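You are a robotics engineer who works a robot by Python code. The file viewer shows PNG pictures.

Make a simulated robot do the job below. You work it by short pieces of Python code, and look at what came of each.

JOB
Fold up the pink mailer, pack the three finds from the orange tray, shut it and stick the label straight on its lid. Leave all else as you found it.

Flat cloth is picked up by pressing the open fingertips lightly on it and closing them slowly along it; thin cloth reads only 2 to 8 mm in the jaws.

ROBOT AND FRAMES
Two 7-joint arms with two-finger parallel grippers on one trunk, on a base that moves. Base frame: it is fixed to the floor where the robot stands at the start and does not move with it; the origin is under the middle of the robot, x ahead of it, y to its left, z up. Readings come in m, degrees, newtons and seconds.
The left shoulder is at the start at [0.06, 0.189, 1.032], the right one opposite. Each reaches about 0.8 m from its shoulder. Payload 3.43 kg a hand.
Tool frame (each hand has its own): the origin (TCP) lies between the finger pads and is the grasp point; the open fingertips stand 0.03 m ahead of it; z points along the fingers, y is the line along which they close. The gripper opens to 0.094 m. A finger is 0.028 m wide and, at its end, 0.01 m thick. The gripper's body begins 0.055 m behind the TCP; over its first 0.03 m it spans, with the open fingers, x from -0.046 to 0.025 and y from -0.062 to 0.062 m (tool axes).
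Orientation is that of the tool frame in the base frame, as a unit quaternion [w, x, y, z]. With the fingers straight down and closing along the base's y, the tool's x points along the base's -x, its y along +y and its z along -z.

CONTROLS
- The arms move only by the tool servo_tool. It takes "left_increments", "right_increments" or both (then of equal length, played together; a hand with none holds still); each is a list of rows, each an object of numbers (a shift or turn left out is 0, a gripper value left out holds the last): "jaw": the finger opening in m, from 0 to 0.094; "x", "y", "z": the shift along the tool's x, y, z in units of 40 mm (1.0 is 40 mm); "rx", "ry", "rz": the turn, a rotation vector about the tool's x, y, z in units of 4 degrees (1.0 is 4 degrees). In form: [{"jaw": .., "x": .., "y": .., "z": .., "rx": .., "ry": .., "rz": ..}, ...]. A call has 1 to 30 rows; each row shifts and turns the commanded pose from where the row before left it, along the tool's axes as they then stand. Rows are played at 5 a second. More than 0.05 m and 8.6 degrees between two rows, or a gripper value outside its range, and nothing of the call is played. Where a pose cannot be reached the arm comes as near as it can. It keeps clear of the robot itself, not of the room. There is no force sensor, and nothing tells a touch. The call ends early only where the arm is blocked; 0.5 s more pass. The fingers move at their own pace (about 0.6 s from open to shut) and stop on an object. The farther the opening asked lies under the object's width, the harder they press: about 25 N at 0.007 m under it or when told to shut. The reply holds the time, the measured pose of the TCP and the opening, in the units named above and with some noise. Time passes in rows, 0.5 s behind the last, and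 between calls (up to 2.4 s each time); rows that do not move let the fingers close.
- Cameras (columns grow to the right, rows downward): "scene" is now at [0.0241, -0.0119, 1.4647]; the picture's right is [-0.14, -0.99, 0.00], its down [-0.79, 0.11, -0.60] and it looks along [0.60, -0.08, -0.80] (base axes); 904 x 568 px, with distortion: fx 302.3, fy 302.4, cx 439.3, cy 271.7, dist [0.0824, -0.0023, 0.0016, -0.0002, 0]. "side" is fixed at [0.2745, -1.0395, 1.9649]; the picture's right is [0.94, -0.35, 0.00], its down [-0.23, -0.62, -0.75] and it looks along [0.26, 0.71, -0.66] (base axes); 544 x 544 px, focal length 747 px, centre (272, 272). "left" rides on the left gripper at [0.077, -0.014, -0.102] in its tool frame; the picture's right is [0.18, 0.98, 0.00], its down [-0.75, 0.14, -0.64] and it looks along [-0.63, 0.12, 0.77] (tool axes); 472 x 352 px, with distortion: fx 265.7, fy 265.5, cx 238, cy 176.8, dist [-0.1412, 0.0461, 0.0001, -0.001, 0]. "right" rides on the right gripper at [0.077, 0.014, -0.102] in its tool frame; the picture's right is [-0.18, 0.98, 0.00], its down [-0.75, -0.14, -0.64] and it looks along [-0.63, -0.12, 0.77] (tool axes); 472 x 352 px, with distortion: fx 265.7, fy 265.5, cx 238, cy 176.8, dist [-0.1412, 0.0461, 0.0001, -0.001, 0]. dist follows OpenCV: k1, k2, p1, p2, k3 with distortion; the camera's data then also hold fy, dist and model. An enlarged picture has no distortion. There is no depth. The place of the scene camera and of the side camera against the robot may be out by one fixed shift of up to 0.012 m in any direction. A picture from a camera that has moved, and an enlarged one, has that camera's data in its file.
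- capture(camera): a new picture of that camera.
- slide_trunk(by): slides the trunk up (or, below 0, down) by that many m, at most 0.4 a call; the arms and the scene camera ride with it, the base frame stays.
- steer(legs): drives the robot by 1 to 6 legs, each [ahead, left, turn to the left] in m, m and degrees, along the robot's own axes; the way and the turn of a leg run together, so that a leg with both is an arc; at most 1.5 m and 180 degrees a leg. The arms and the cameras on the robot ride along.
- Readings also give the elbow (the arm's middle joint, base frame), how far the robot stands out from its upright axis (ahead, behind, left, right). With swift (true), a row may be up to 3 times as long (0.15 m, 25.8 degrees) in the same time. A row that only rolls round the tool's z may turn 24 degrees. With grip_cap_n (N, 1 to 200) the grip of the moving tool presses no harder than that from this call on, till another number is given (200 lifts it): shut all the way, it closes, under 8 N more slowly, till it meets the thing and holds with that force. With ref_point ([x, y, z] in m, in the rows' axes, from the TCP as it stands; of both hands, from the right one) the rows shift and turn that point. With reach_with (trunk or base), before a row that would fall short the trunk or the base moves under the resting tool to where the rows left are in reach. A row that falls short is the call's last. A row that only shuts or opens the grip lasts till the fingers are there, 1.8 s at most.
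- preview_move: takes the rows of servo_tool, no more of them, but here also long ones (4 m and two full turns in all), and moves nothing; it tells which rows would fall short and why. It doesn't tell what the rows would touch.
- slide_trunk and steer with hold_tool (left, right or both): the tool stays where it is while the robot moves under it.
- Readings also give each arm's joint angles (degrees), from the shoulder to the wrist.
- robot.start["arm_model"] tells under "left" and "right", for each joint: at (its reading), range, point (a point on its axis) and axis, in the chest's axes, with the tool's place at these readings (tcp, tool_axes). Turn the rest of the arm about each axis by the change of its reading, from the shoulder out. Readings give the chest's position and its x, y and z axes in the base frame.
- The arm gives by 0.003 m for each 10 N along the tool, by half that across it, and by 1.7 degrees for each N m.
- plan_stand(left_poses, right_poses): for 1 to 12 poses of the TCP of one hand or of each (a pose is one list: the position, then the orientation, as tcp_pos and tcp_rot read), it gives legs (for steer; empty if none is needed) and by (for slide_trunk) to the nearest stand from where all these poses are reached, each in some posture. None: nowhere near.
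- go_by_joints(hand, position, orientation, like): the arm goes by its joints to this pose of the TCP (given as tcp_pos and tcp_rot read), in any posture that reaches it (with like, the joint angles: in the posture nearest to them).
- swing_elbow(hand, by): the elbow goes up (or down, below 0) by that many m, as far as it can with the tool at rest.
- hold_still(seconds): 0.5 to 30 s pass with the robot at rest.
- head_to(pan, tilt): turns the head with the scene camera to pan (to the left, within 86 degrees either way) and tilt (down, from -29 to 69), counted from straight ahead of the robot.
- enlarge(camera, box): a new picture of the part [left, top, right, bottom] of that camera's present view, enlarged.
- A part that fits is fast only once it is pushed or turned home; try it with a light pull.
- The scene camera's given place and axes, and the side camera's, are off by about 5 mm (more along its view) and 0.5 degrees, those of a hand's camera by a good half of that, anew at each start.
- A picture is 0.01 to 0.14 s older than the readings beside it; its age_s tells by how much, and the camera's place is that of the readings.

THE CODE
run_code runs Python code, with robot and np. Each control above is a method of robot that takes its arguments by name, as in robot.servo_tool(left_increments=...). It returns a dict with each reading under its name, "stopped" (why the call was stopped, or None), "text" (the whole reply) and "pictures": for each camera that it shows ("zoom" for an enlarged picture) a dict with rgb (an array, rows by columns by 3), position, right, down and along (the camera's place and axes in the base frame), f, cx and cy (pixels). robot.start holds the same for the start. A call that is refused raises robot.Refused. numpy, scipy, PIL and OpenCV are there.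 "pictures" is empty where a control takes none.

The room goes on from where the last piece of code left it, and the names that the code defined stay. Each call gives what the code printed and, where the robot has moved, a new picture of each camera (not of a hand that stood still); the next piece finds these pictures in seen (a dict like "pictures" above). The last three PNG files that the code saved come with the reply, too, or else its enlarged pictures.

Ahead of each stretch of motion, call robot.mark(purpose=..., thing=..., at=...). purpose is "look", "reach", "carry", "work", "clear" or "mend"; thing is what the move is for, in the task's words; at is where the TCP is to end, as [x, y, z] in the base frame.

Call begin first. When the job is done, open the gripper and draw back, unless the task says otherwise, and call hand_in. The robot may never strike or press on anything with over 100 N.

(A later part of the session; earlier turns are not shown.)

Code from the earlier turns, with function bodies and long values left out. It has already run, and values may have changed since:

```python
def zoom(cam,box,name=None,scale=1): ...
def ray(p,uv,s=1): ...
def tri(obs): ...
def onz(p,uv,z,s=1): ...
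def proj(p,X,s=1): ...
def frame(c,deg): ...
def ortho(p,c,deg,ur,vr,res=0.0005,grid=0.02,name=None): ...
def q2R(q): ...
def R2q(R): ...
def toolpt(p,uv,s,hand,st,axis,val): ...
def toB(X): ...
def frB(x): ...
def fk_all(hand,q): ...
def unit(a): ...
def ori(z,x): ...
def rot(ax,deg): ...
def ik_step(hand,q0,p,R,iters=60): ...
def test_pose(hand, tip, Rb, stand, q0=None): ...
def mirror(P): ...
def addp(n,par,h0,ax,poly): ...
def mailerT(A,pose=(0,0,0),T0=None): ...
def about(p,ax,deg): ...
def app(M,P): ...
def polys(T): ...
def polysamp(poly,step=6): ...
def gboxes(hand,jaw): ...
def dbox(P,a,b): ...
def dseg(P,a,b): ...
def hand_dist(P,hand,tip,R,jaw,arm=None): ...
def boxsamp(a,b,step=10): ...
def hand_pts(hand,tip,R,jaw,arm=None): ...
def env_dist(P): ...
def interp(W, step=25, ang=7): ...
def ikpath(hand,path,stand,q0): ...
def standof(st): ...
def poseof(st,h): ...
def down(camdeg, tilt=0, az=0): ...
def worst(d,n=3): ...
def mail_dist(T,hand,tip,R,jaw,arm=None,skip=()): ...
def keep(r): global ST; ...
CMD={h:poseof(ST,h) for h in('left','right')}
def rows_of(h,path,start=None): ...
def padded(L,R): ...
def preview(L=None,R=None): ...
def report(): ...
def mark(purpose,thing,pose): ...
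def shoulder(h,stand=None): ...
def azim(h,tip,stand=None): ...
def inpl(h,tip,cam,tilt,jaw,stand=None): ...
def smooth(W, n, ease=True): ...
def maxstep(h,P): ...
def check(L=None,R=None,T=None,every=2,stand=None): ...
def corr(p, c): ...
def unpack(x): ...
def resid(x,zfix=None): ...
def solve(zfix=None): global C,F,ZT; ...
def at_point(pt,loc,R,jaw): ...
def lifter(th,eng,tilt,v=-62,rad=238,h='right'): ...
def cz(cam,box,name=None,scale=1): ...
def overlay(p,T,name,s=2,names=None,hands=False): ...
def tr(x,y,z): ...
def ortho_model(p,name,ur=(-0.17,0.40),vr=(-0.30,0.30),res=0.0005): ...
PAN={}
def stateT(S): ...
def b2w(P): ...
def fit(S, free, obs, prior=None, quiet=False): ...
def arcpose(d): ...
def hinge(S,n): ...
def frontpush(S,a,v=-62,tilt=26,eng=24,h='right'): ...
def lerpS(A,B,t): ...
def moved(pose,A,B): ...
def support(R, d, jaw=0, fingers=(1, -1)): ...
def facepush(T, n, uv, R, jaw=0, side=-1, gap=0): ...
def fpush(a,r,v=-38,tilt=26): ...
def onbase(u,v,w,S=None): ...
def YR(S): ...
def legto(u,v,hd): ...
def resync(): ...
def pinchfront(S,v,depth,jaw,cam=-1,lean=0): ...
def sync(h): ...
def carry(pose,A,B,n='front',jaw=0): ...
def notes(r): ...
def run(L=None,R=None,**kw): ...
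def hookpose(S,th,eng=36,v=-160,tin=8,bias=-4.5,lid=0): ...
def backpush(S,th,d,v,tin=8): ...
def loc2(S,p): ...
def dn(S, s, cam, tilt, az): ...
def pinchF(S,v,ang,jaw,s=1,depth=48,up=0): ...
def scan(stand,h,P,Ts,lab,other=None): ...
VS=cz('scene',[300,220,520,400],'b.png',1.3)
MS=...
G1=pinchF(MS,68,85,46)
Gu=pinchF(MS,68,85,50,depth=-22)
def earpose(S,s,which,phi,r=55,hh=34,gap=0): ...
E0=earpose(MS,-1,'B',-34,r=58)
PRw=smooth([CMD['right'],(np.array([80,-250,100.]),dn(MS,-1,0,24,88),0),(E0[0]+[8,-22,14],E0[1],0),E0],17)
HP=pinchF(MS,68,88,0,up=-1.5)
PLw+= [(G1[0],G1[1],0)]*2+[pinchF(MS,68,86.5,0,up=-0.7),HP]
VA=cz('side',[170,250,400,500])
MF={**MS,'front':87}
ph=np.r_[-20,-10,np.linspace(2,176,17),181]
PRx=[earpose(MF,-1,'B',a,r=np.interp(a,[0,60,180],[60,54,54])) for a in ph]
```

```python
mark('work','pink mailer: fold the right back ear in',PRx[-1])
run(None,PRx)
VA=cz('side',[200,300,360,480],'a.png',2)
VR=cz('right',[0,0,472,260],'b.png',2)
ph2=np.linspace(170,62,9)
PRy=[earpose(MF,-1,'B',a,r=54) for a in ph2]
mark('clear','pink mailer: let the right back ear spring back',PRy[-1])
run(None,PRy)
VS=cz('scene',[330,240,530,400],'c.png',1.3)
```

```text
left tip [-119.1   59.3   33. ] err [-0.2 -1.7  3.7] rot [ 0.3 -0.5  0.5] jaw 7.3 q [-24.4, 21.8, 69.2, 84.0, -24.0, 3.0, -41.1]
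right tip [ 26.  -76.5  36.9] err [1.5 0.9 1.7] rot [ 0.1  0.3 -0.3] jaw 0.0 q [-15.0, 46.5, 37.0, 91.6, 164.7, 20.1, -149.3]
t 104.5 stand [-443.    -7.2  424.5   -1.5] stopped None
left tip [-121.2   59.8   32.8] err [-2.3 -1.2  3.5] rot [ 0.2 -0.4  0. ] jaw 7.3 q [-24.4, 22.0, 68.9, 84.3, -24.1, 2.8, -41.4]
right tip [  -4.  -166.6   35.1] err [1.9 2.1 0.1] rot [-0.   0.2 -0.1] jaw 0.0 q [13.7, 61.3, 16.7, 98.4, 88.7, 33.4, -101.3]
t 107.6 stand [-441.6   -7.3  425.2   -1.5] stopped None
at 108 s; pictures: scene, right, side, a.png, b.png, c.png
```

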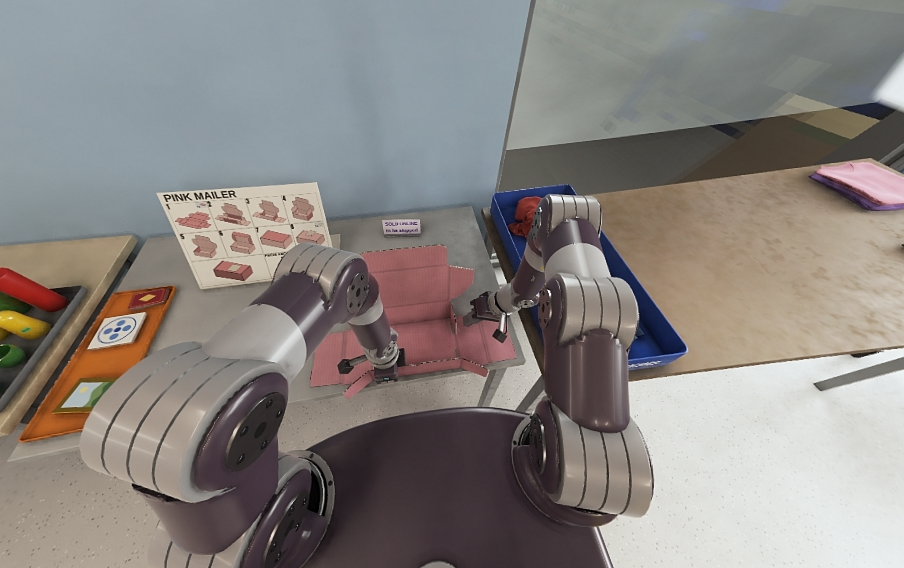

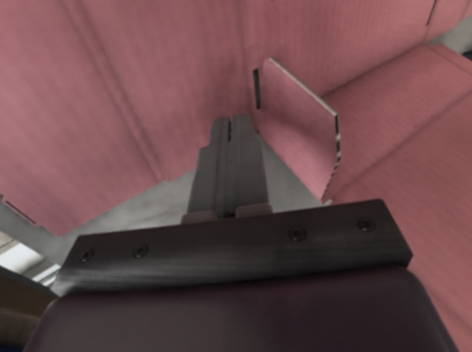

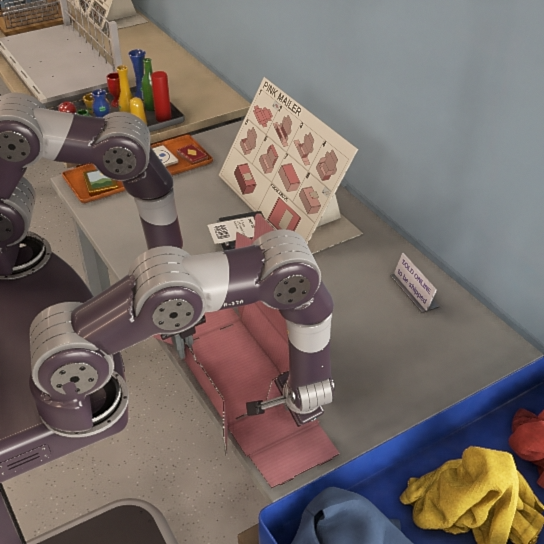

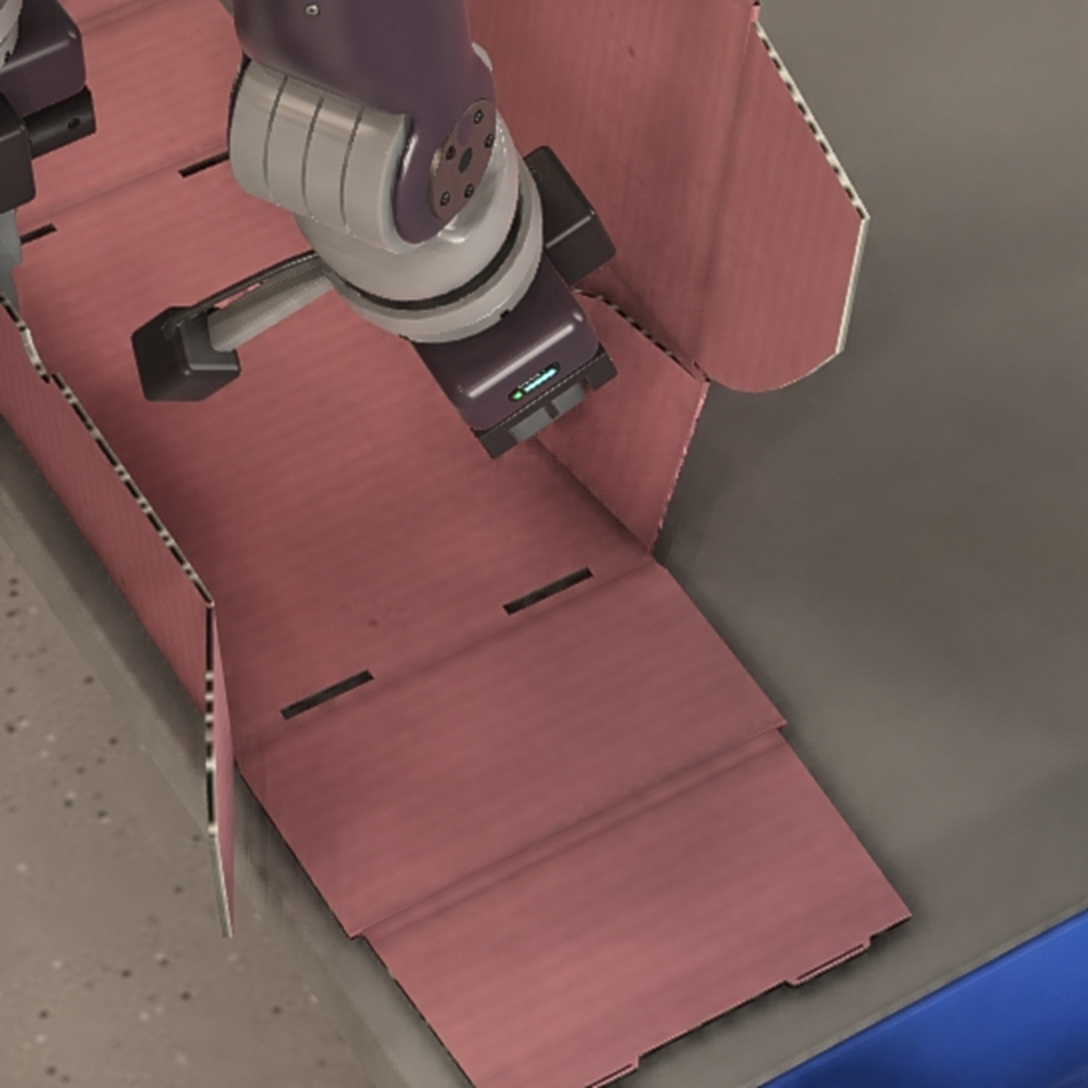

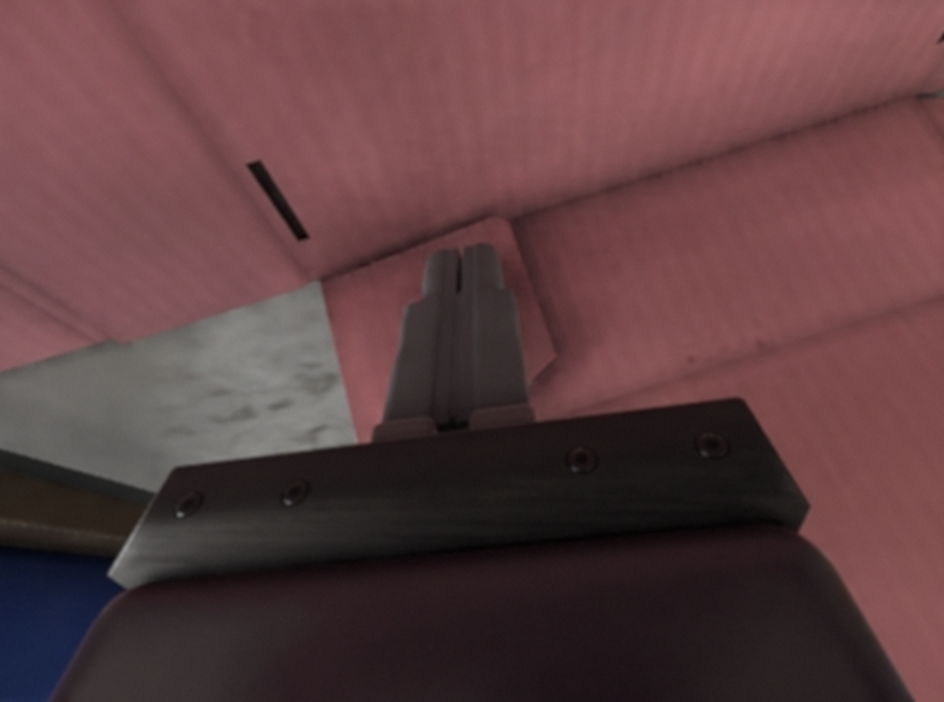

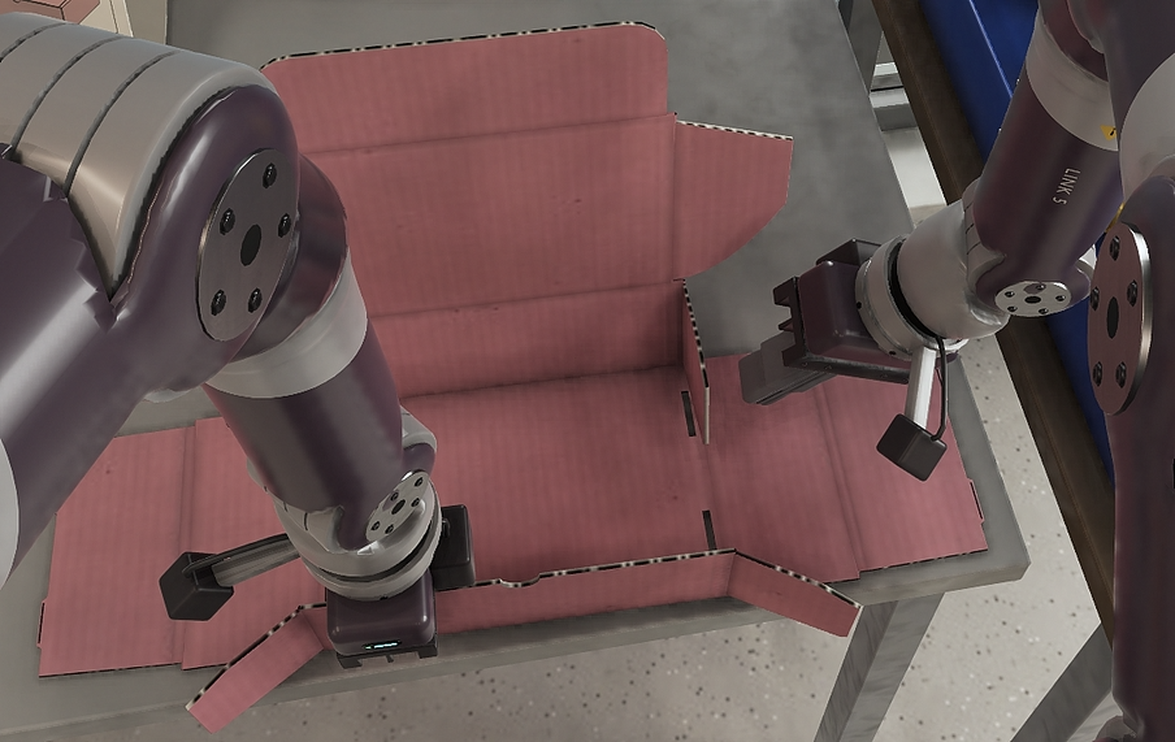

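```python
M1=fit({**MF,'back':70,'earBR':170},['u','v','yaw','back','lid','front'],[(VA,2,[('base',42,-117,547,591),('base',-42,-117,328,695),('inR',73,-284,912,914),('outR',80.5,-201,787,725),('outR',-80.5,-201,354,936),('back',156.5,-121,708,380),('wingR',280,-180.5,866,216),('wingR',224,-180.5,840,351),('front',-157,-121,210,603)])])
MS=fit({**MF,'back':78,'earBR':85},['u','v','yaw','back','lid','earBR','front','earFR','earFL'],[(VS,1.3,[('back',156.5,-121,683,280),('wingR',280,-180.5,793,138),('lid',311,-112,676,114),('inL',-73,284,39,676),('inR',-73,-284,987,548),('base',42,-117,688,414),('front',-157,121,301,607),('front',-157,-121,734,550),('earFL',-139,194.5,188,706),('earFR',-139,-194.5,861,606),('earBR',139,-194.5,708,389),('earBR',82,-194.5,707,443),('outL',-80.5,201,183,668)])])
```

```text
{'u': -41.5, 'v': -6.3, 'yaw': -0.5, 'pitch': 0.0, 'back': 73.8, 'w': 0.0, 'lid': 9.6, 'front': 86.6, 'outR': 0.0, 'earFR': -29.0, 'earFL': -33.5, 'earBR': 170.0, 'wingR': 0.0, 'earBL': -20.9, 'wingL': 0.0} 
 res [ 2  1  0  1  1 -2 -2 -7 -2 -2  0  3  1  2  0  0  1  2]
{'u': -41.2, 'v': -11.3, 'yaw': -1.5, 'pitch': 0.0, 'back': 76.8, 'w': 0.0, 'lid': 7.8, 'front': 87.2, 'outR': 0.0, 'earFR': -28.2, 'earFL': -32.3, 'earBR': 88.1, 'wingR': 0.0, 'earBL': -20.9, 'wingL': 0.0} 
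 res [ 2  2 -2  1 -2  0  1 -1  0  0  1 -1 -2  0  2 -1 -1  0 -1  0  0 -3  0  3  2  0]
at 108 s; pictures: none, as the robot has not moved
```

```python
MF={**MS,'u':-41,'v':-9,'yaw':-1.2}
def eartop(S,s,back,r=42,dz=0):
    n='earB'+('L' if s>0 else 'R');T=stateT({**S,'back':back});R=dn(S,s,0,16,5)
    c=app(T[n],[[155-3*r/48,s*(121+r),0]])[0]+[0,0,dz]
    return (c-R@np.array([11.8,0,-0.1]),R,0)
sync('right')
A0=eartop(MF,-1,77,dz=6)
PRz=smooth([CMD['right'],(A0[0]+[-8,-28,-8],dn(MF,-1,0,24,45),0),(A0[0]+[0,-12,4],dn(MF,-1,0,18,15),0),A0],9)
bs=[77,80,84,88,91]
PRz+=[eartop(MF,-1,b,dz=-1.5) for b in bs]
A1=PRz[-1]
F0=earpose(MF,-1,'F',-44,r=52)
PRz2=smooth([A1,(A1[0]+[-8,0,14],A1[1],0),(loc2(MF,(-50,-160,98)),dn(MF,-1,18,8,60),0),(F0[0]+[-2,-2,58],F0[1],0),F0],14)
Ts=[stateT(MF)]*9+[stateT({**MF,'back':b}) for b in bs]+[stateT({**MF,'back':90})]*14
check(None,PRz+PRz2,Ts,2);r=preview(None,PRz+PRz2)
```

```text
right maxstep (np.float64(36.0), np.float64(6.1))
 0 | L front/F-:-2 base/f-:28 | R [  13   59   18   99   91   32 -102] e0 table:34 earBR/f+:24 outR/f-:33 | hh bbox:183
 2 | L front/F-:-2 base/f-:28 | R [   9   51   23  101  100   27 -108] e0 table:57 earBR/f+:22 wingR/bbox:32 | hh bbox:173
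 4 | L front/F-:-2 base/f-:28 | R [   1   36   37   97  116   16 -117] e0 table:80 earBR/f+:16 wingR/f+:24 | hh bbox:154
 6 | L front/F-:-2 base/f-:28 | R [  -7   26   52   86  116    4 -109] e0 table:90 earBR/f+:10 wingR/f-:19 | hh elb:133
 8 | L front/F-:-2 base/f-:28 | R [-11  30  47  87 108  -2 -97] e0 table:87 earBR/f-:5 wingR/f-:19 | hh elb:111
10 | L front/F-:-2 base/f-:28 | R [-12  28  52  83 102  -2 -91] e0 table:78 earBR/f+:-0 wingR/bbox:17 | hh elb:110
12 | L front/F-:-2 base/f-:28 | R [-12  25  59  80  97  -2 -86] e0 table:73 earBR/f+:-0 lid/bbox:2 | hh bbox:109
14 | L front/F-:-2 base/f-:28 | R [-12  22  61  81  94  -2 -83] e0 table:79 wingR/bbox:2 lid/bbox:2 | hh bbox:106
16 | L front/F-:-2 base/f-:28 | R [-11  21  58  87  90   0 -82] e0 table:88 wingR/bbox:12 lid/bbox:13 | hh bbox:105
18 | L front/F-:-2 base/f-:28 | R [ -6  20  54  96  82   4 -86] e0 table:94 earBR/f+:36 wingR/bbox:36 | hh bbox:125
20 | L front/F-:-2 base/f-:28 | R [ -2  16  55 103  74   7 -92] e0 table:96 earFR/f+:30 front/f+:39 | hh bbox:135
22 | L front/F-:-2 base/f-:28 | R [  -5    2   72  103   73    6 -100] e0 table:94 earFR/f-:21 front/f+:41 | hh bbox:128
24 | L front/F-:-2 base/f-:28 | R [  -6    2   79   96   72    6 -102] e0 table:75 earFR/f-:12 front/f-:40 | hh bbox:126
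26 | L front/F-:-2 base/f-:28 | R [  -6    5   87   87   74    6 -103] e0 table:47 earFR/F-:5 front/f-:40 | hh bbox:125
27 | L front/F-:-2 base/f-:28 | R [  -6    6   89   83   75    6 -104] e0 table:37 earFR/F-:4 front/f-:40 | hh bbox:125
PREVIEW every row is in reach
at 108 s; pictures: scene, side
```

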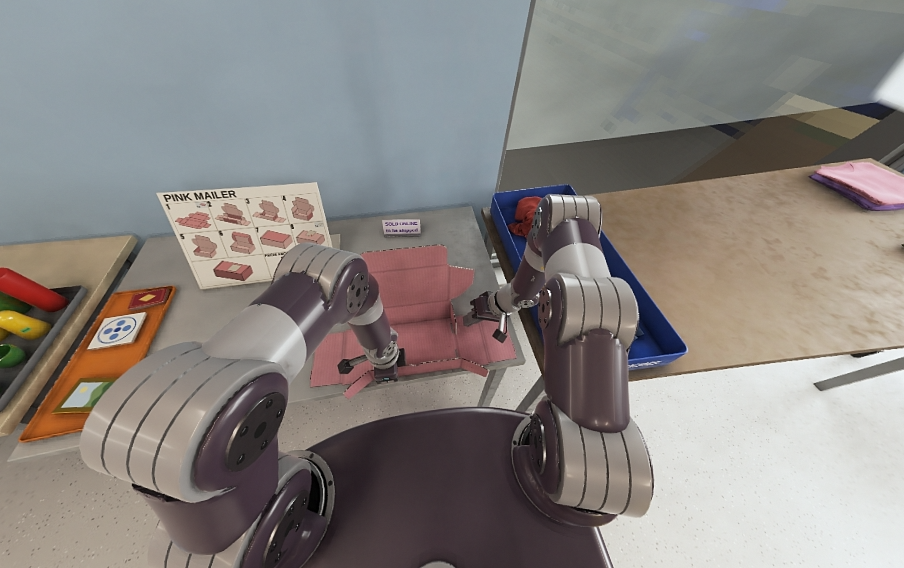

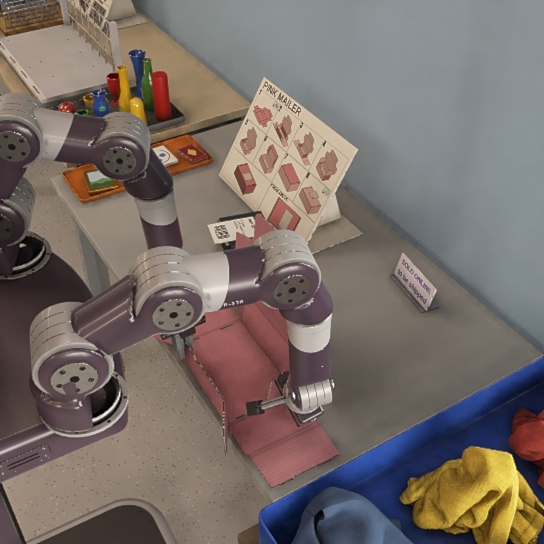

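```python
import inspect
print(MF)
print(len(PRz), len(PRz2))
print(preview(None, PRz+PRz2))
a=cz('side',[170,250,400,500],'s.png',2)
b=cz('scene',[330,240,530,400],'c.png',1.3)
```

```text
{'u': -41, 'v': -9, 'yaw': -1.2, 'pitch': 0, 'back': np.float64(76.78729819145255), 'w': 0, 'lid': np.float64(7.785967815605088), 'front': np.float64(87.1610358309887), 'outR': 0, 'earFR': np.float64(-28.15582346304262), 'earFL': np.float64(-32.281616700029545), 'earBR': np.float64(88.05505335883083), 'wingR': 0, 'earBL': np.float64(-20.910394632107202), 'wingL': 0}
14 14
PREVIEW every row is in reach
{'stopped': None, 'text': 'every row is in reach', 'every row is in reach': '', 'pictures': {}}
at 108 s; pictures: scene, side, s.png, c.png
```

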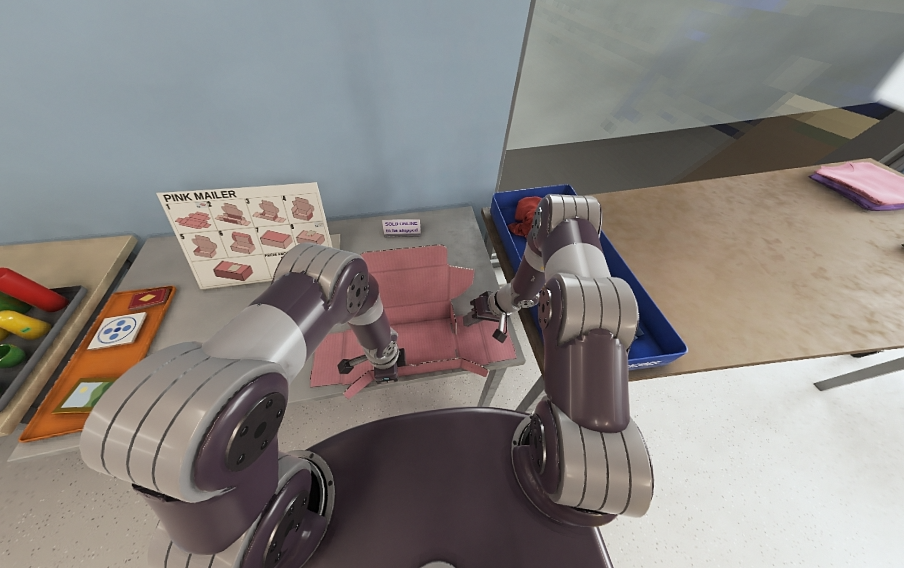

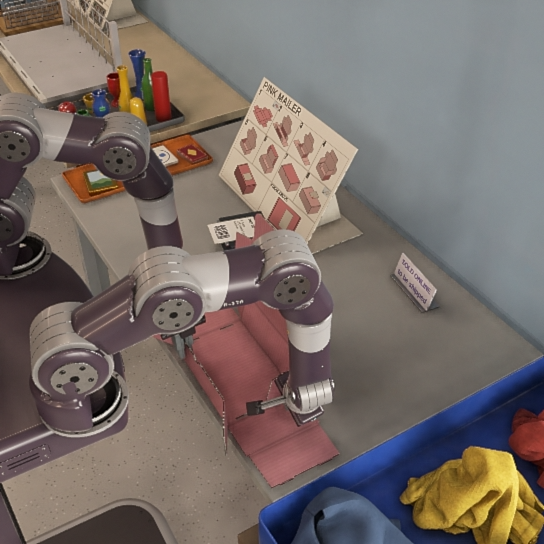

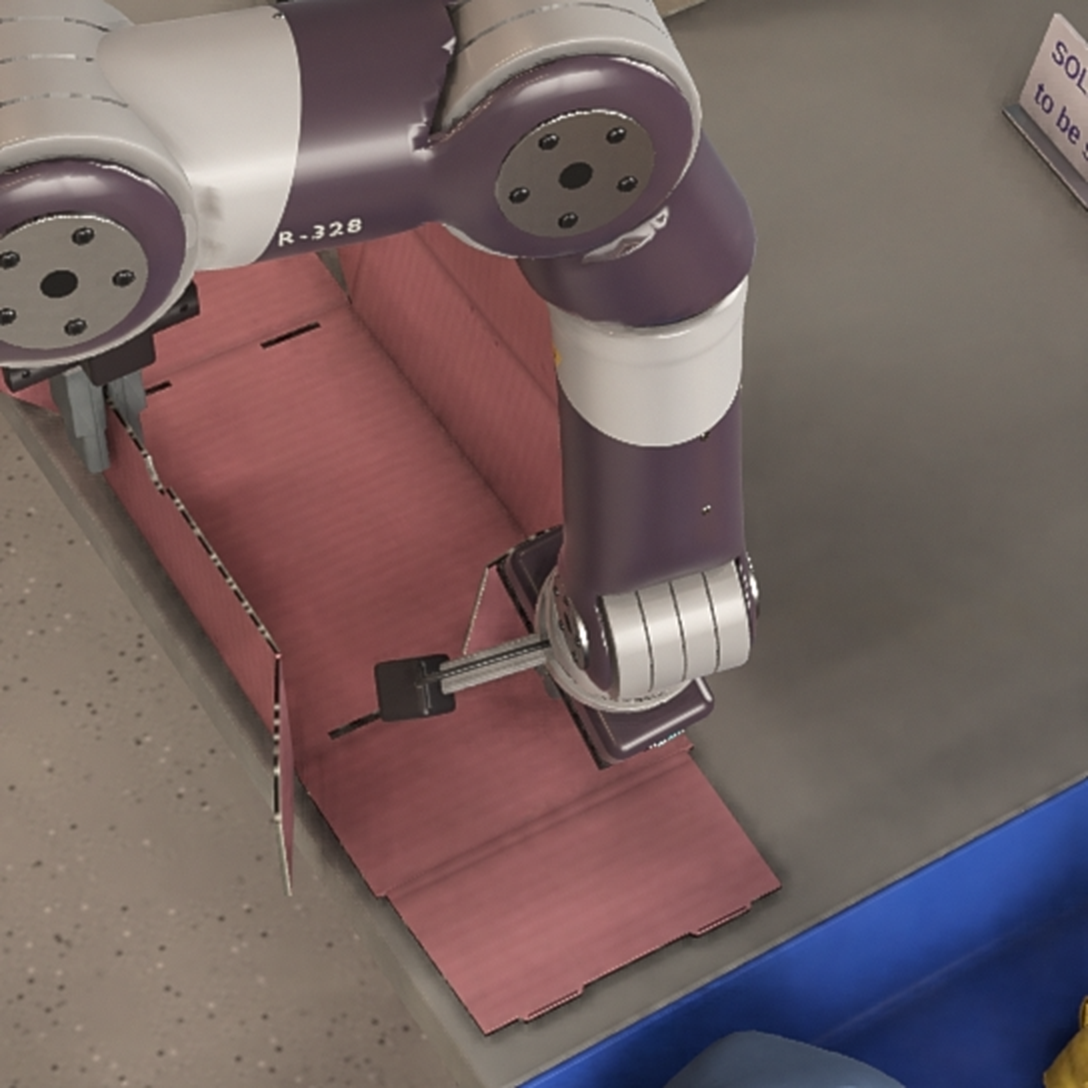

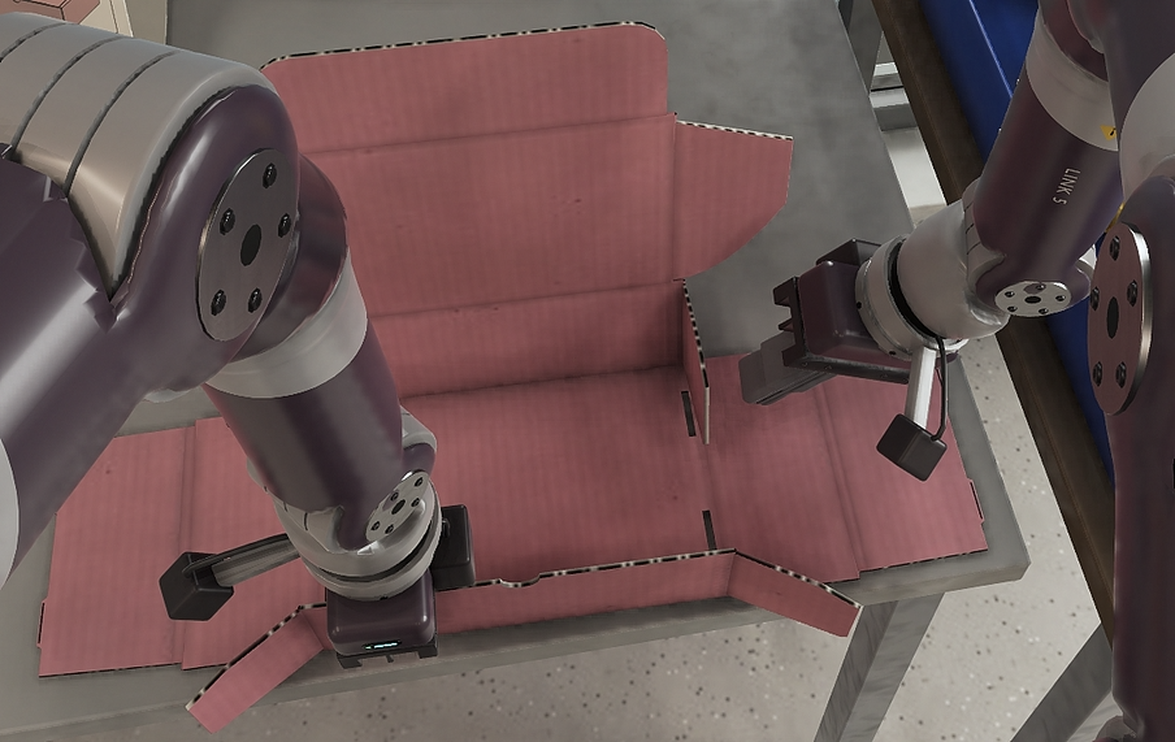

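```python
mark('work','right back ear of the pink mailer',PRz[-1])
run(None,PRz)
mark('reach','right front ear of the pink mailer',PRz2[-1])
run(None,PRz2)
report()
a=cz('side',[170,250,400,500],'s.png',2)
b=cz('scene',[330,240,530,400],'c.png',1.3)
```

```text
left tip [-121.3   60.    32.6] err [-2.4 -1.   3.3] rot [ 0.2 -0.4  0. ] jaw 7.3 q [-24.5, 22.2, 68.8, 84.2, -24.0, 2.8, -41.4]
right tip [   3.6 -132.6   78.3] err [-0.5 -0.2  3.2] rot [ 0.1 -0.1 -0.2] jaw 0.0 q [-12.0, 20.2, 65.8, 75.8, 140.1, -2.9, -128.5]
t 110.8 stand [-442.7   -5.2  424.9   -1.5] stopped None
left tip [-121.4   59.8   32.3] err [-2.5 -1.2  3. ] rot [ 0.2 -0.2  0.1] jaw 7.3 q [-24.4, 22.4, 68.6, 84.4, -24.0, 2.8, -41.5]
right tip [-171.1 -154.8   34.3] err [0.1 0.4 1.3] rot [-0.   0.1  0. ] jaw 0.0 q [-6.2, 13.8, 77.6, 91.3, 119.1, 6.9, -148.3]
t 114.1 stand [-442.5   -5.5  424.9   -1.5] stopped None
left tip [-121.4   59.8   32.3] err [-2.5 -1.2  3. ] rot [ 0.2 -0.2  0.1] jaw 7.3 q [-24.4, 22.4, 68.6, 84.4, -24.0, 2.8, -41.5]
right tip [-171.1 -154.8   34.3] err [0.1 0.4 1.3] rot [-0.   0.1  0. ] jaw 0.0 q [-6.2, 13.8, 77.6, 91.3, 119.1, 6.9, -148.3]
t 114.1 stand [-442.5   -5.5  424.9   -1.5] stopped None
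at 114 s; pictures: scene, right, side, s.png, c.png
```

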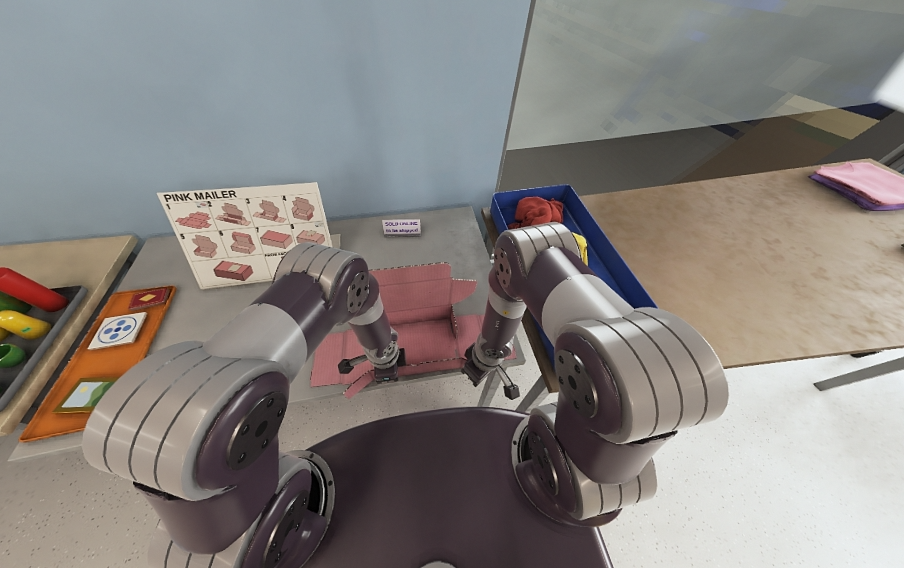

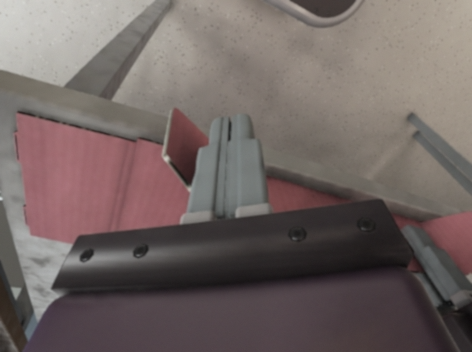

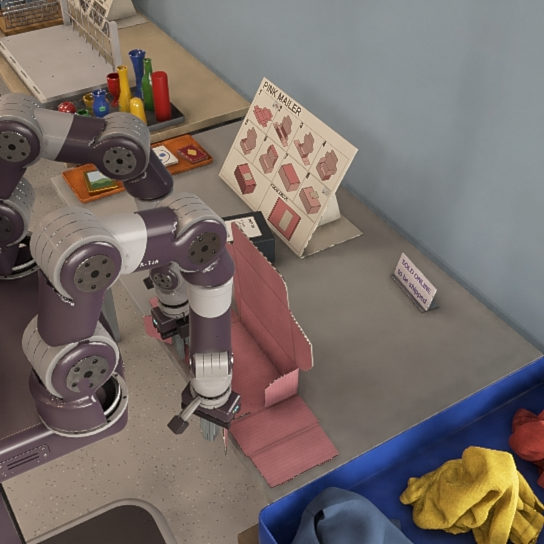

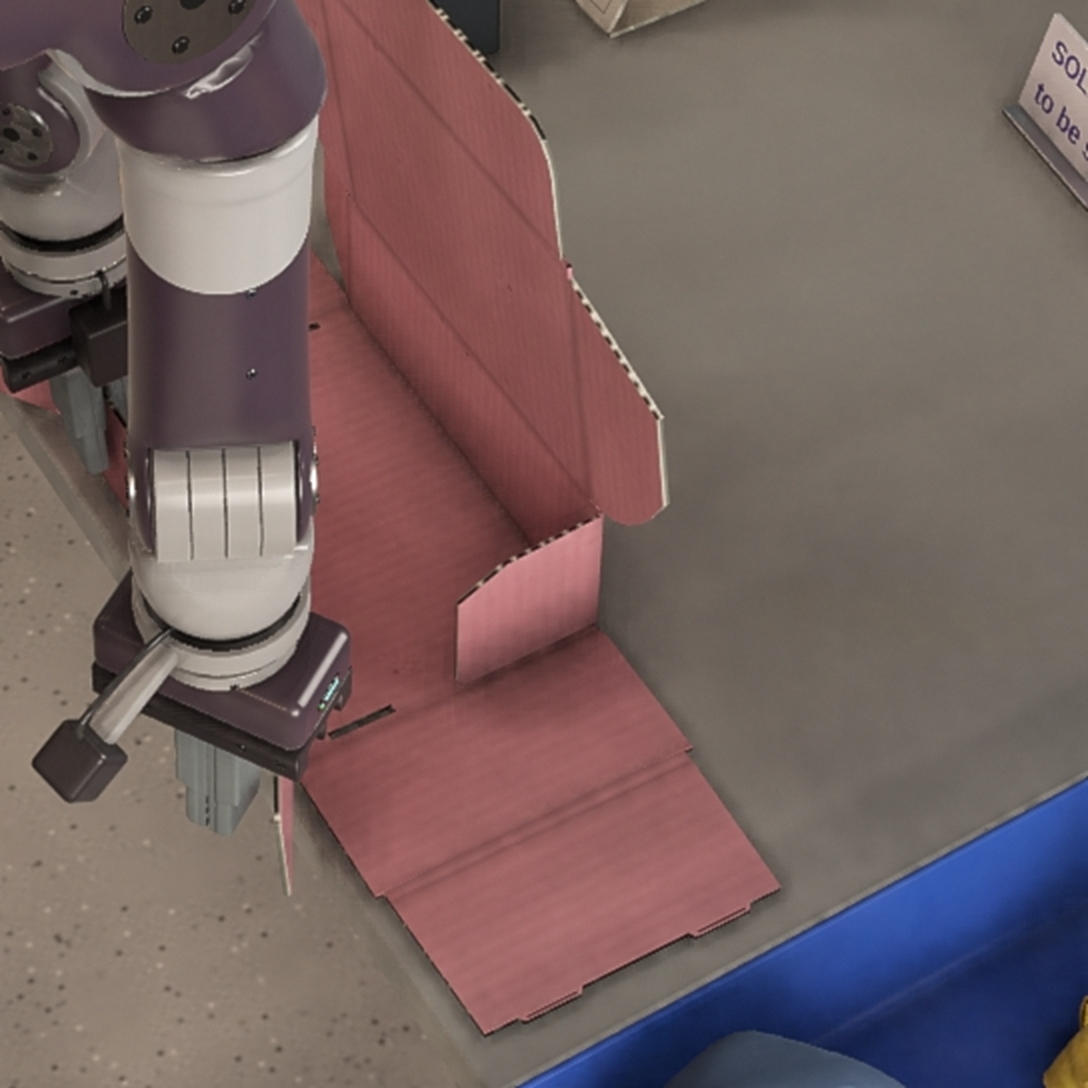

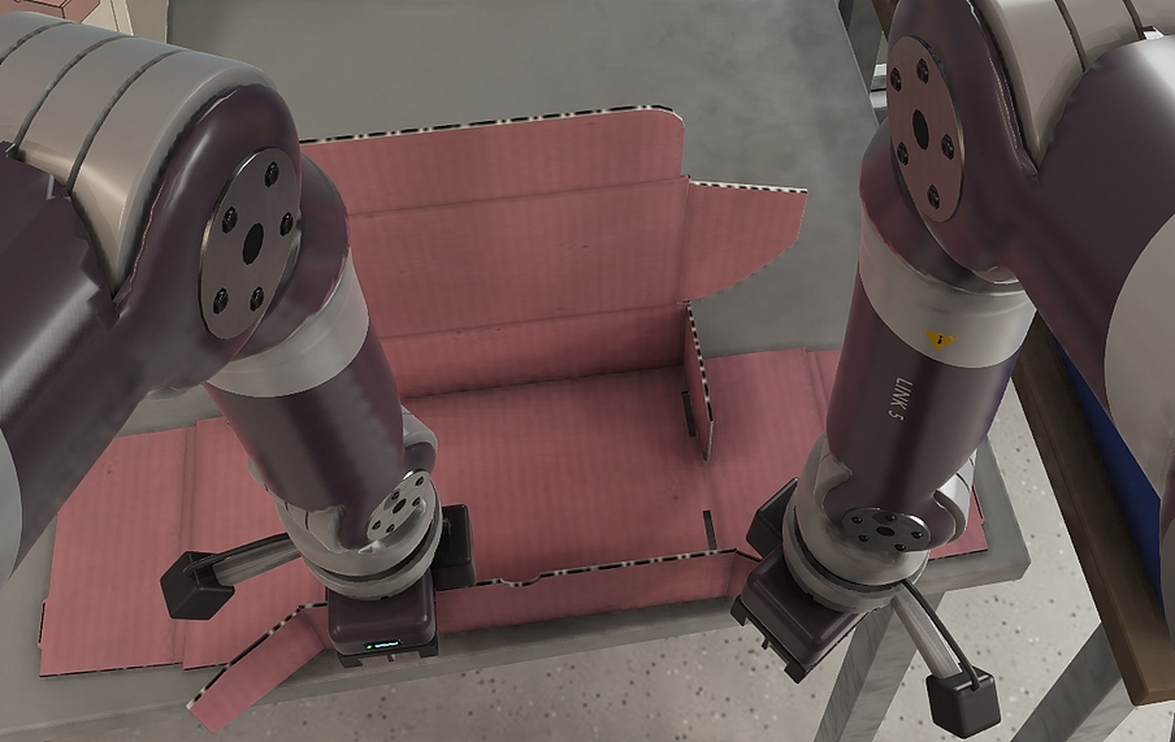

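```python
for k,v in PAN.items(): print(k, v if len(str(v))<400 else str(v)[:400])
S=dict(MF); S['back']=89
overlay(a,stateT(S),'o1.png',1)
overlay(b,stateT(S),'o2.png',1)
print(a.keys())
```

```text
base {'par': None, 'h0': array([0., 0., 0.]), 'ax': array([1., 0., 0.]), 'poly': array([[ -79.5, -123. ],
       [  79.5, -123. ],
       [  79.5,  123. ],
       [ -79.5,  123. ]])}
front {'par': 'base', 'h0': array([-79.5,   0. ,   0. ]), 'ax': array([0., 1., 0.]), 'poly': array([[ -79.5, -121. ],
       [-157. , -121. ],
       [-157. ,  121. ],
       [ -79.5,  121. ]])}
back {'par': 'base', 'h0': array([79.5,  0. ,  0. ]), 'ax': array([ 0., -1.,  0.]), 'poly': array([[  79.5, -121. ],
       [ 156.5, -121. ],
       [ 156.5,  121. ],
       [  79.5,  121. ]])}
lid {'par': 'back', 'h0': array([156.5,   0. ,   0. ]), 'ax': array([ 0., -1.,  0.]), 'poly': array([[ 156.5, -112. ],
       [ 311. , -112. ],
       [ 311. ,  112. ],
       [ 156.5,  112. ]])}
flap {'par': 'lid', 'h0': array([311.,   0.,   0.]), 'ax': array([ 0., -1.,  0.]), 'poly': array([[ 311., -107.],
       [ 365., -107.],
       [ 376., -102.],
       [ 381.,  -91.],
       [ 381.,   91.],
       [ 376.,  102.],
       [ 365.,  107.],
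       [ 311.,  107.]])}
earFL {'par': 'front', 'h0': array([  0., 121.,   0.]), 'ax': array([1., 0., 0.]), 'poly': array([[ -82. ,  121. ],
       [ -82. ,  194.5],
       [-139. ,  194.5],
       [-152. ,  169. ],
       [-155. ,  121. ]])}
earBL {'par': 'back', 'h0': array([  0., 121.,   0.]), 'ax': array([1., 0., 0.]), 'poly': array([[ 82. , 121. ],
       [ 82. , 194.5],
       [139. , 194.5],
       [152. , 169. ],
       [155. , 121. ]])}
wingL {'par': 'lid', 'h0': array([  0., 112.,   0.]), 'ax': array([1., 0., 0.]), 'poly': array([[159. , 112. ],
       [162. , 127. ],
       [170. , 142. ],
       [185. , 157. ],
       [205. , 170. ],
       [224. , 180.5],
       [280. , 180.5],
       [304. , 112. ]])}
outL {'par': 'base', 'h0': array([  0., 123.,   0.]), 'ax': array([1., 0., 0.]), 'poly': array([[-80.5, 123. ],
       [-80.5, 201. ],
       [ 80.5, 201. ],
       [ 80.5, 123. ]])}
spL {'par': 'outL', 'h0': array([  0., 201.,   0.]), 'ax': array([1., 0., 0.]), 'poly': array([[-77. , 201. ],
       [-77. , 207.5],
       [ 77. , 207.5],
       [ 77. , 201. ]])}
inL {'par': 'spL', 'h0': array([  0. , 207.5,   0. ]), 'ax': array([1., 0., 0.]), 'poly': array([[-77. , 207.5],
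       [-73. , 284. ],
       [-56. , 284. ],
       [-56. , 287.5],
       [-27. , 287.5],
       [-27. , 284. ],
       [ 27. , 284. ],
       [ 27. , 287.5],
       [ 56. , 287.5],
       [ 56. , 284. ],
       [ 73. , 284. ],
       [ 77. , 207.5]])}
earFR {'par': 'front', 'h0': array([   0., -121.,    0.]), 'ax': array([-1.,  0.,  0.]), 'poly': array([[ -82. , -121. ],
       [ -82. , -194.5],
       [-139. , -194.5],
       [-152. , -169. ],
       [-155. , -121. ]])}
earBR {'par': 'back', 'h0': array([   0., -121.,    0.]), 'ax': array([-1.,  0.,  0.]), 'poly': array([[  82. , -121. ],
       [  82. , -194.5],
       [ 139. , -194.5],
       [ 152. , -169. ],
       [ 155. , -121. ]])}
wingR {'par': 'lid', 'h0': array([   0., -112.,    0.]), 'ax': array([-1.,  0.,  0.]), 'poly': array([[ 159. , -112. ],
       [ 162. , -127. ],
       [ 170. , -142. ],
       [ 185. , -157. ],
       [ 205. , -170. ],
       [ 224. , -180.5],
       [ 280. , -180.5],
       [ 304. , -112. ]])}
outR {'par': 'base', 'h0': array([   0., -123.,    0.]), 'ax': array([-1.,  0.,  0.]), 'poly': array([[ -80.5, -123. ],
       [ -80.5, -201. ],
       [  80.5, -201. ],
       [  80.5, -123. ]])}
spR {'par': 'outR', 'h0': array([   0., -201.,    0.]), 'ax': array([-1.,  0.,  0.]), 'poly': array([[ -77. , -201. ],
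       [ -77. , -207.5],
       [  77. , -207.5],
       [  77. , -201. ]])}
inR {'par': 'spR', 'h0': array([   0. , -207.5,    0. ]), 'ax': array([-1.,  0.,  0.]), 'poly': array([[ -77. , -207.5],
       [ -73. , -284. ],
       [ -56. , -284. ],
       [ -56. , -287.5],
       [ -27. , -287.5],
       [ -27. , -284. ],
       [  27. , -284. ],
       [  27. , -287.5],
       [  56. , -287.5],
       [  56. , -284. ],
       [  73. , -284. ],
       [  77. , -207.5]])}
dict_keys(['position', 'right', 'down', 'along', 'f', 'cx', 'cy', 'age_s', 'rgb'])
at 114 s; pictures: o1.png, o2.png
```

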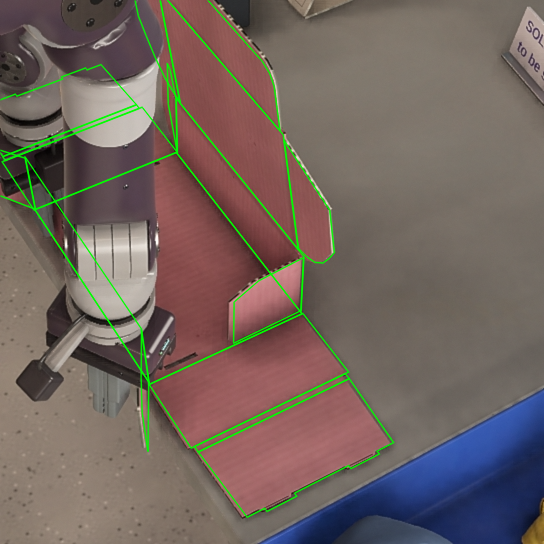

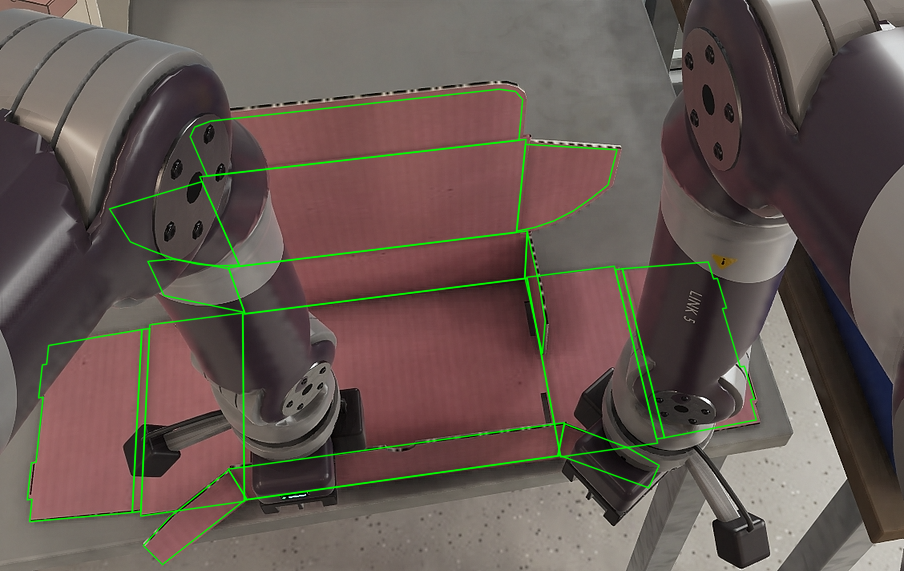

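```python
MF['back']=88.6
for phi in [-44,-20,0,30,60,90,120,150,172]:
    p=earpose(MF,-1,'F',phi,r=52)
    print(phi, np.round(p[0],1), 'z',np.round(p[1][:,2],2),'x',np.round(p[1][:,0],2),p[2])
phis=list(np.linspace(-44,172,22))[1:]
SW=[earpose(MF,-1,'F',ph,r=52) for ph in phis]
Ts=[stateT({**MF,'earFR':max(-28,ph-3)}) for ph in phis]
print(maxstep([CMD['right']]+SW))
check(None,SW,Ts,1)
print(preview(None,SW)['text'])
```

```text
-44 [-171.2 -155.2   33. ] z [ 0.    0.1  -0.99] x [-0.83 -0.55 -0.06] 0
-20 [-159.2 -170.7   33.6] z [-0.    0.11 -0.99] x [-0.86 -0.51 -0.06] 0
0 [-143.3 -179.9   34.4] z [-0.    0.12 -0.99] x [-0.88 -0.46 -0.05] 0
30 [-113.6 -181.5   35.9] z [-0.01  0.12 -0.99] x [-0.92 -0.39 -0.04] 0
60 [ -89.1 -169.8   37.1] z [-0.01  0.13 -0.99] x [-0.95 -0.32 -0.03] 0
90 [ -73.1 -142.8   37.8] z [-0.02  0.14 -0.99] x [-0.97 -0.23 -0.01] 0
120 [ -72.4 -115.6   37.8] z [-0.05  0.12 -0.99] x [-0.99 -0.15  0.03] 0
150 [-83.5 -92.5  37.3] z [-0.07  0.09 -0.99] x [-1.   -0.06  0.06] 0
172 [-100.9  -79.5   36.4] z [-0.08  0.07 -0.99] x [-1.    0.01  0.08] 0
Traceback (most recent call last):
  File "code82", line 8, in <module>
    print(maxstep([CMD['right']]+SW))
          ~~~~~~~^^^^^^^^^^^^^^^^^^^
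TypeError: maxstep() missing 1 required positional argument: 'P'
at 114 s; pictures: none, as the robot has not moved
```

```python
print(maxstep('right',SW))
check(None,SW,Ts,1)
print(preview(None,SW)['text'])
```

```text
(np.float64(11.8), np.float64(2.0))
right maxstep (np.float64(11.8), np.float64(2.0))
 0 | L front/F-:-2 base/f-:28 | R [  -4   13   80   88  103    6 -133] e0 table:36 earFR/F-:-2 front/f+:40 | hh bbox:130
 1 | L front/F-:-2 base/f-:28 | R [  -2   14   79   88   94    6 -125] e0 table:34 earFR/F-:-7 outR/f-:37 | hh bbox:136
 2 | L front/F-:-2 base/f-:28 | R [   0   16   76   88   89    6 -120] e0 table:34 earFR/F-:-6 outR/f-:35 | hh bbox:140
 3 | L front/F-:-2 base/f-:28 | R [   1   18   73   89   84    7 -115] e0 table:33 earFR/F-:-5 outR/f-:33 | hh bbox:144
 4 | L front/F-:-2 base/f-:28 | R [   2   22   68   90   81    7 -111] e0 table:34 earFR/F-:-4 outR/f-:33 | hh bbox:147
 5 | L front/F-:-2 base/f-:28 | R [   2   25   63   91   78    7 -106] e0 table:34 earFR/F-:-3 outR/f-:33 | hh bbox:148
 6 | L front/F-:-2 base/f-:28 | R [   2   29   58   92   76    7 -102] e0 table:34 earFR/F+:-1 outR/f-:33 | hh bbox:147
 7 | L front/F-:-2 base/f-:28 | R [  1  32  54  94  74   7 -99] e0 table:34 earFR/F+:-2 outR/f-:33 | hh bbox:145
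 8 | L front/F-:-2 base/f-:28 | R [  0  35  49  95  72   8 -95] e0 table:35 earFR/F+:-2 outR/f-:34 | hh bbox:142
 9 | L front/F-:-2 base/f-:28 | R [ -1  38  44  97  71   8 -91] e0 table:35 earFR/F+:-2 outR/f-:34 | hh bbox:137
10 | L front/F-:-2 base/f-:28 | R [ -2  41  39  98  70   8 -87] e0 table:36 earFR/F+:-2 outR/f-:35 | hh bbox:132
11 | L front/F-:-2 base/f-:28 | R [ -3  43  35 100  70   8 -83] e0 table:36 earFR/F+:-2 earBR/f+:31 | hh bbox:125
12 | L front/F-:-2 base/f-:28 | R [ -5  45  32 101  69   9 -79] e0 table:36 earFR/F+:-3 earBR/f+:24 | hh bbox:116
13 | L front/F-:-2 base/f-:28 | R [ -7  49  26 103  68   8 -74] e0 table:36 earFR/F+:-3 earBR/f-:20 | hh bbox:106
14 | L front/F-:-2 base/f-:28 | R [ -9  51  21 106  66   8 -68] e0 table:36 earFR/F+:-2 earBR/F-:19 | hh bbox:97
15 | L front/F-:-2 base/f-:28 | R [-11  54  16 108  64   8 -63] e0 table:36 earFR/F+:-1 earBR/F-:19 | hh bbox:88
16 | L front/F-:-2 base/f-:28 | R [-12  56  13 110  63   8 -58] e0 table:36 earFR/F+:-2 earBR/F-:23 | hh bbox:79
17 | L front/F-:-2 base/f-:28 | R [-14  57  10 112  62   7 -54] e0 table:36 earFR/f+:-2 flap/wrist:30 | hh bbox:69
18 | L front/F-:-2 base/f-:28 | R [-16  58   9 112  63   7 -51] e0 table:35 earFR/F+:-1 front/f+:25 | hh bbox:60
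19 | L front/F-:-2 base/f-:28 | R [-18  57  10 113  65   6 -50] e0 table:35 earFR/f+:-2 front/f+:18 | hh bbox:52
20 | L front/F-:-2 base/f-:28 | R [-20  55  14 112  68   6 -50] e0 table:35 earFR/f+:-1 front/f-:9 | hh bbox:45
PREVIEW every row is in reach
every row is in reach
at 114 s; pictures: scene, side
```

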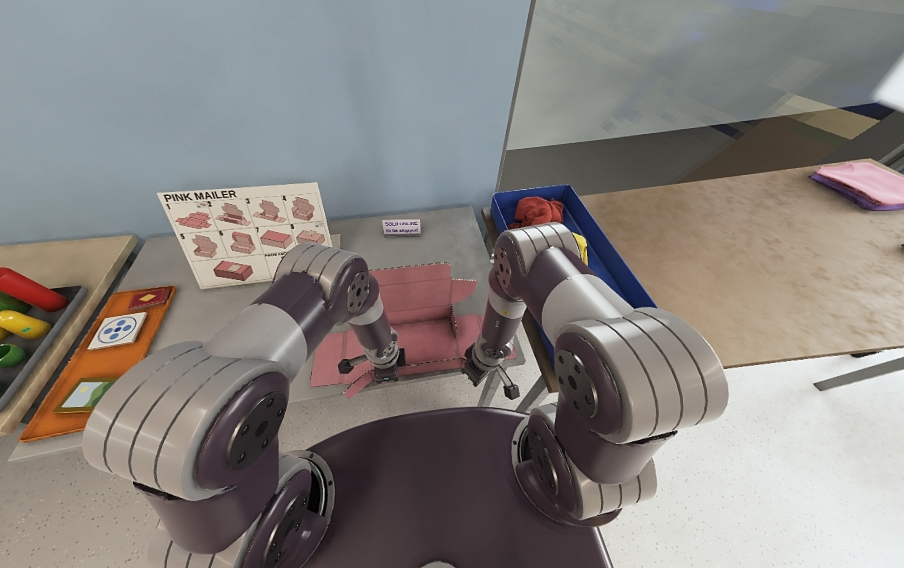

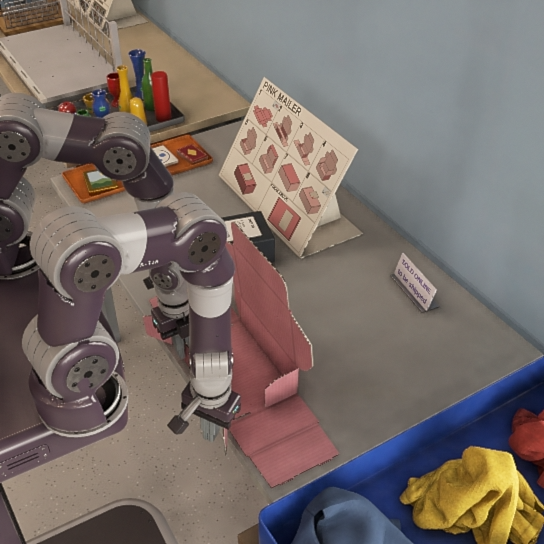

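```python
phis=list(np.linspace(-44,125,15))[1:]
SW=[earpose(MF,-1,'F',ph,r=52) for ph in phis]
mark('work','right front ear of the pink mailer',earpose(MF,-1,'F',174,r=52))
run(None,SW)
a=cz('side',[170,250,400,500],'s.png',2)
b=cz('scene',[330,240,530,400],'c.png',1.3)
overlay(b,stateT({**MF,'earFR':122}),'o2.png',1.3)
```

```text
left tip [-120.2   60.8   32.1] err [-1.2 -0.2  2.8] rot [ 0.3 -0.3  0.3] jaw 7.3 q [-24.6, 22.0, 69.3, 83.9, -24.1, 3.1, -41.1]
right tip [ -73.5 -112.8   39. ] err [-0.3 -1.1  1.2] rot [-0.1 -0.  -0.2] jaw 0.0 q [-11.8, 65.3, -6.4, 121.5, 78.3, 7.0, -75.3]
t 117.2 stand [-442.7   -6.4  424.9   -1.5] stopped None
at 117 s; pictures: scene, right, side, s.png, c.png, o2.png
```

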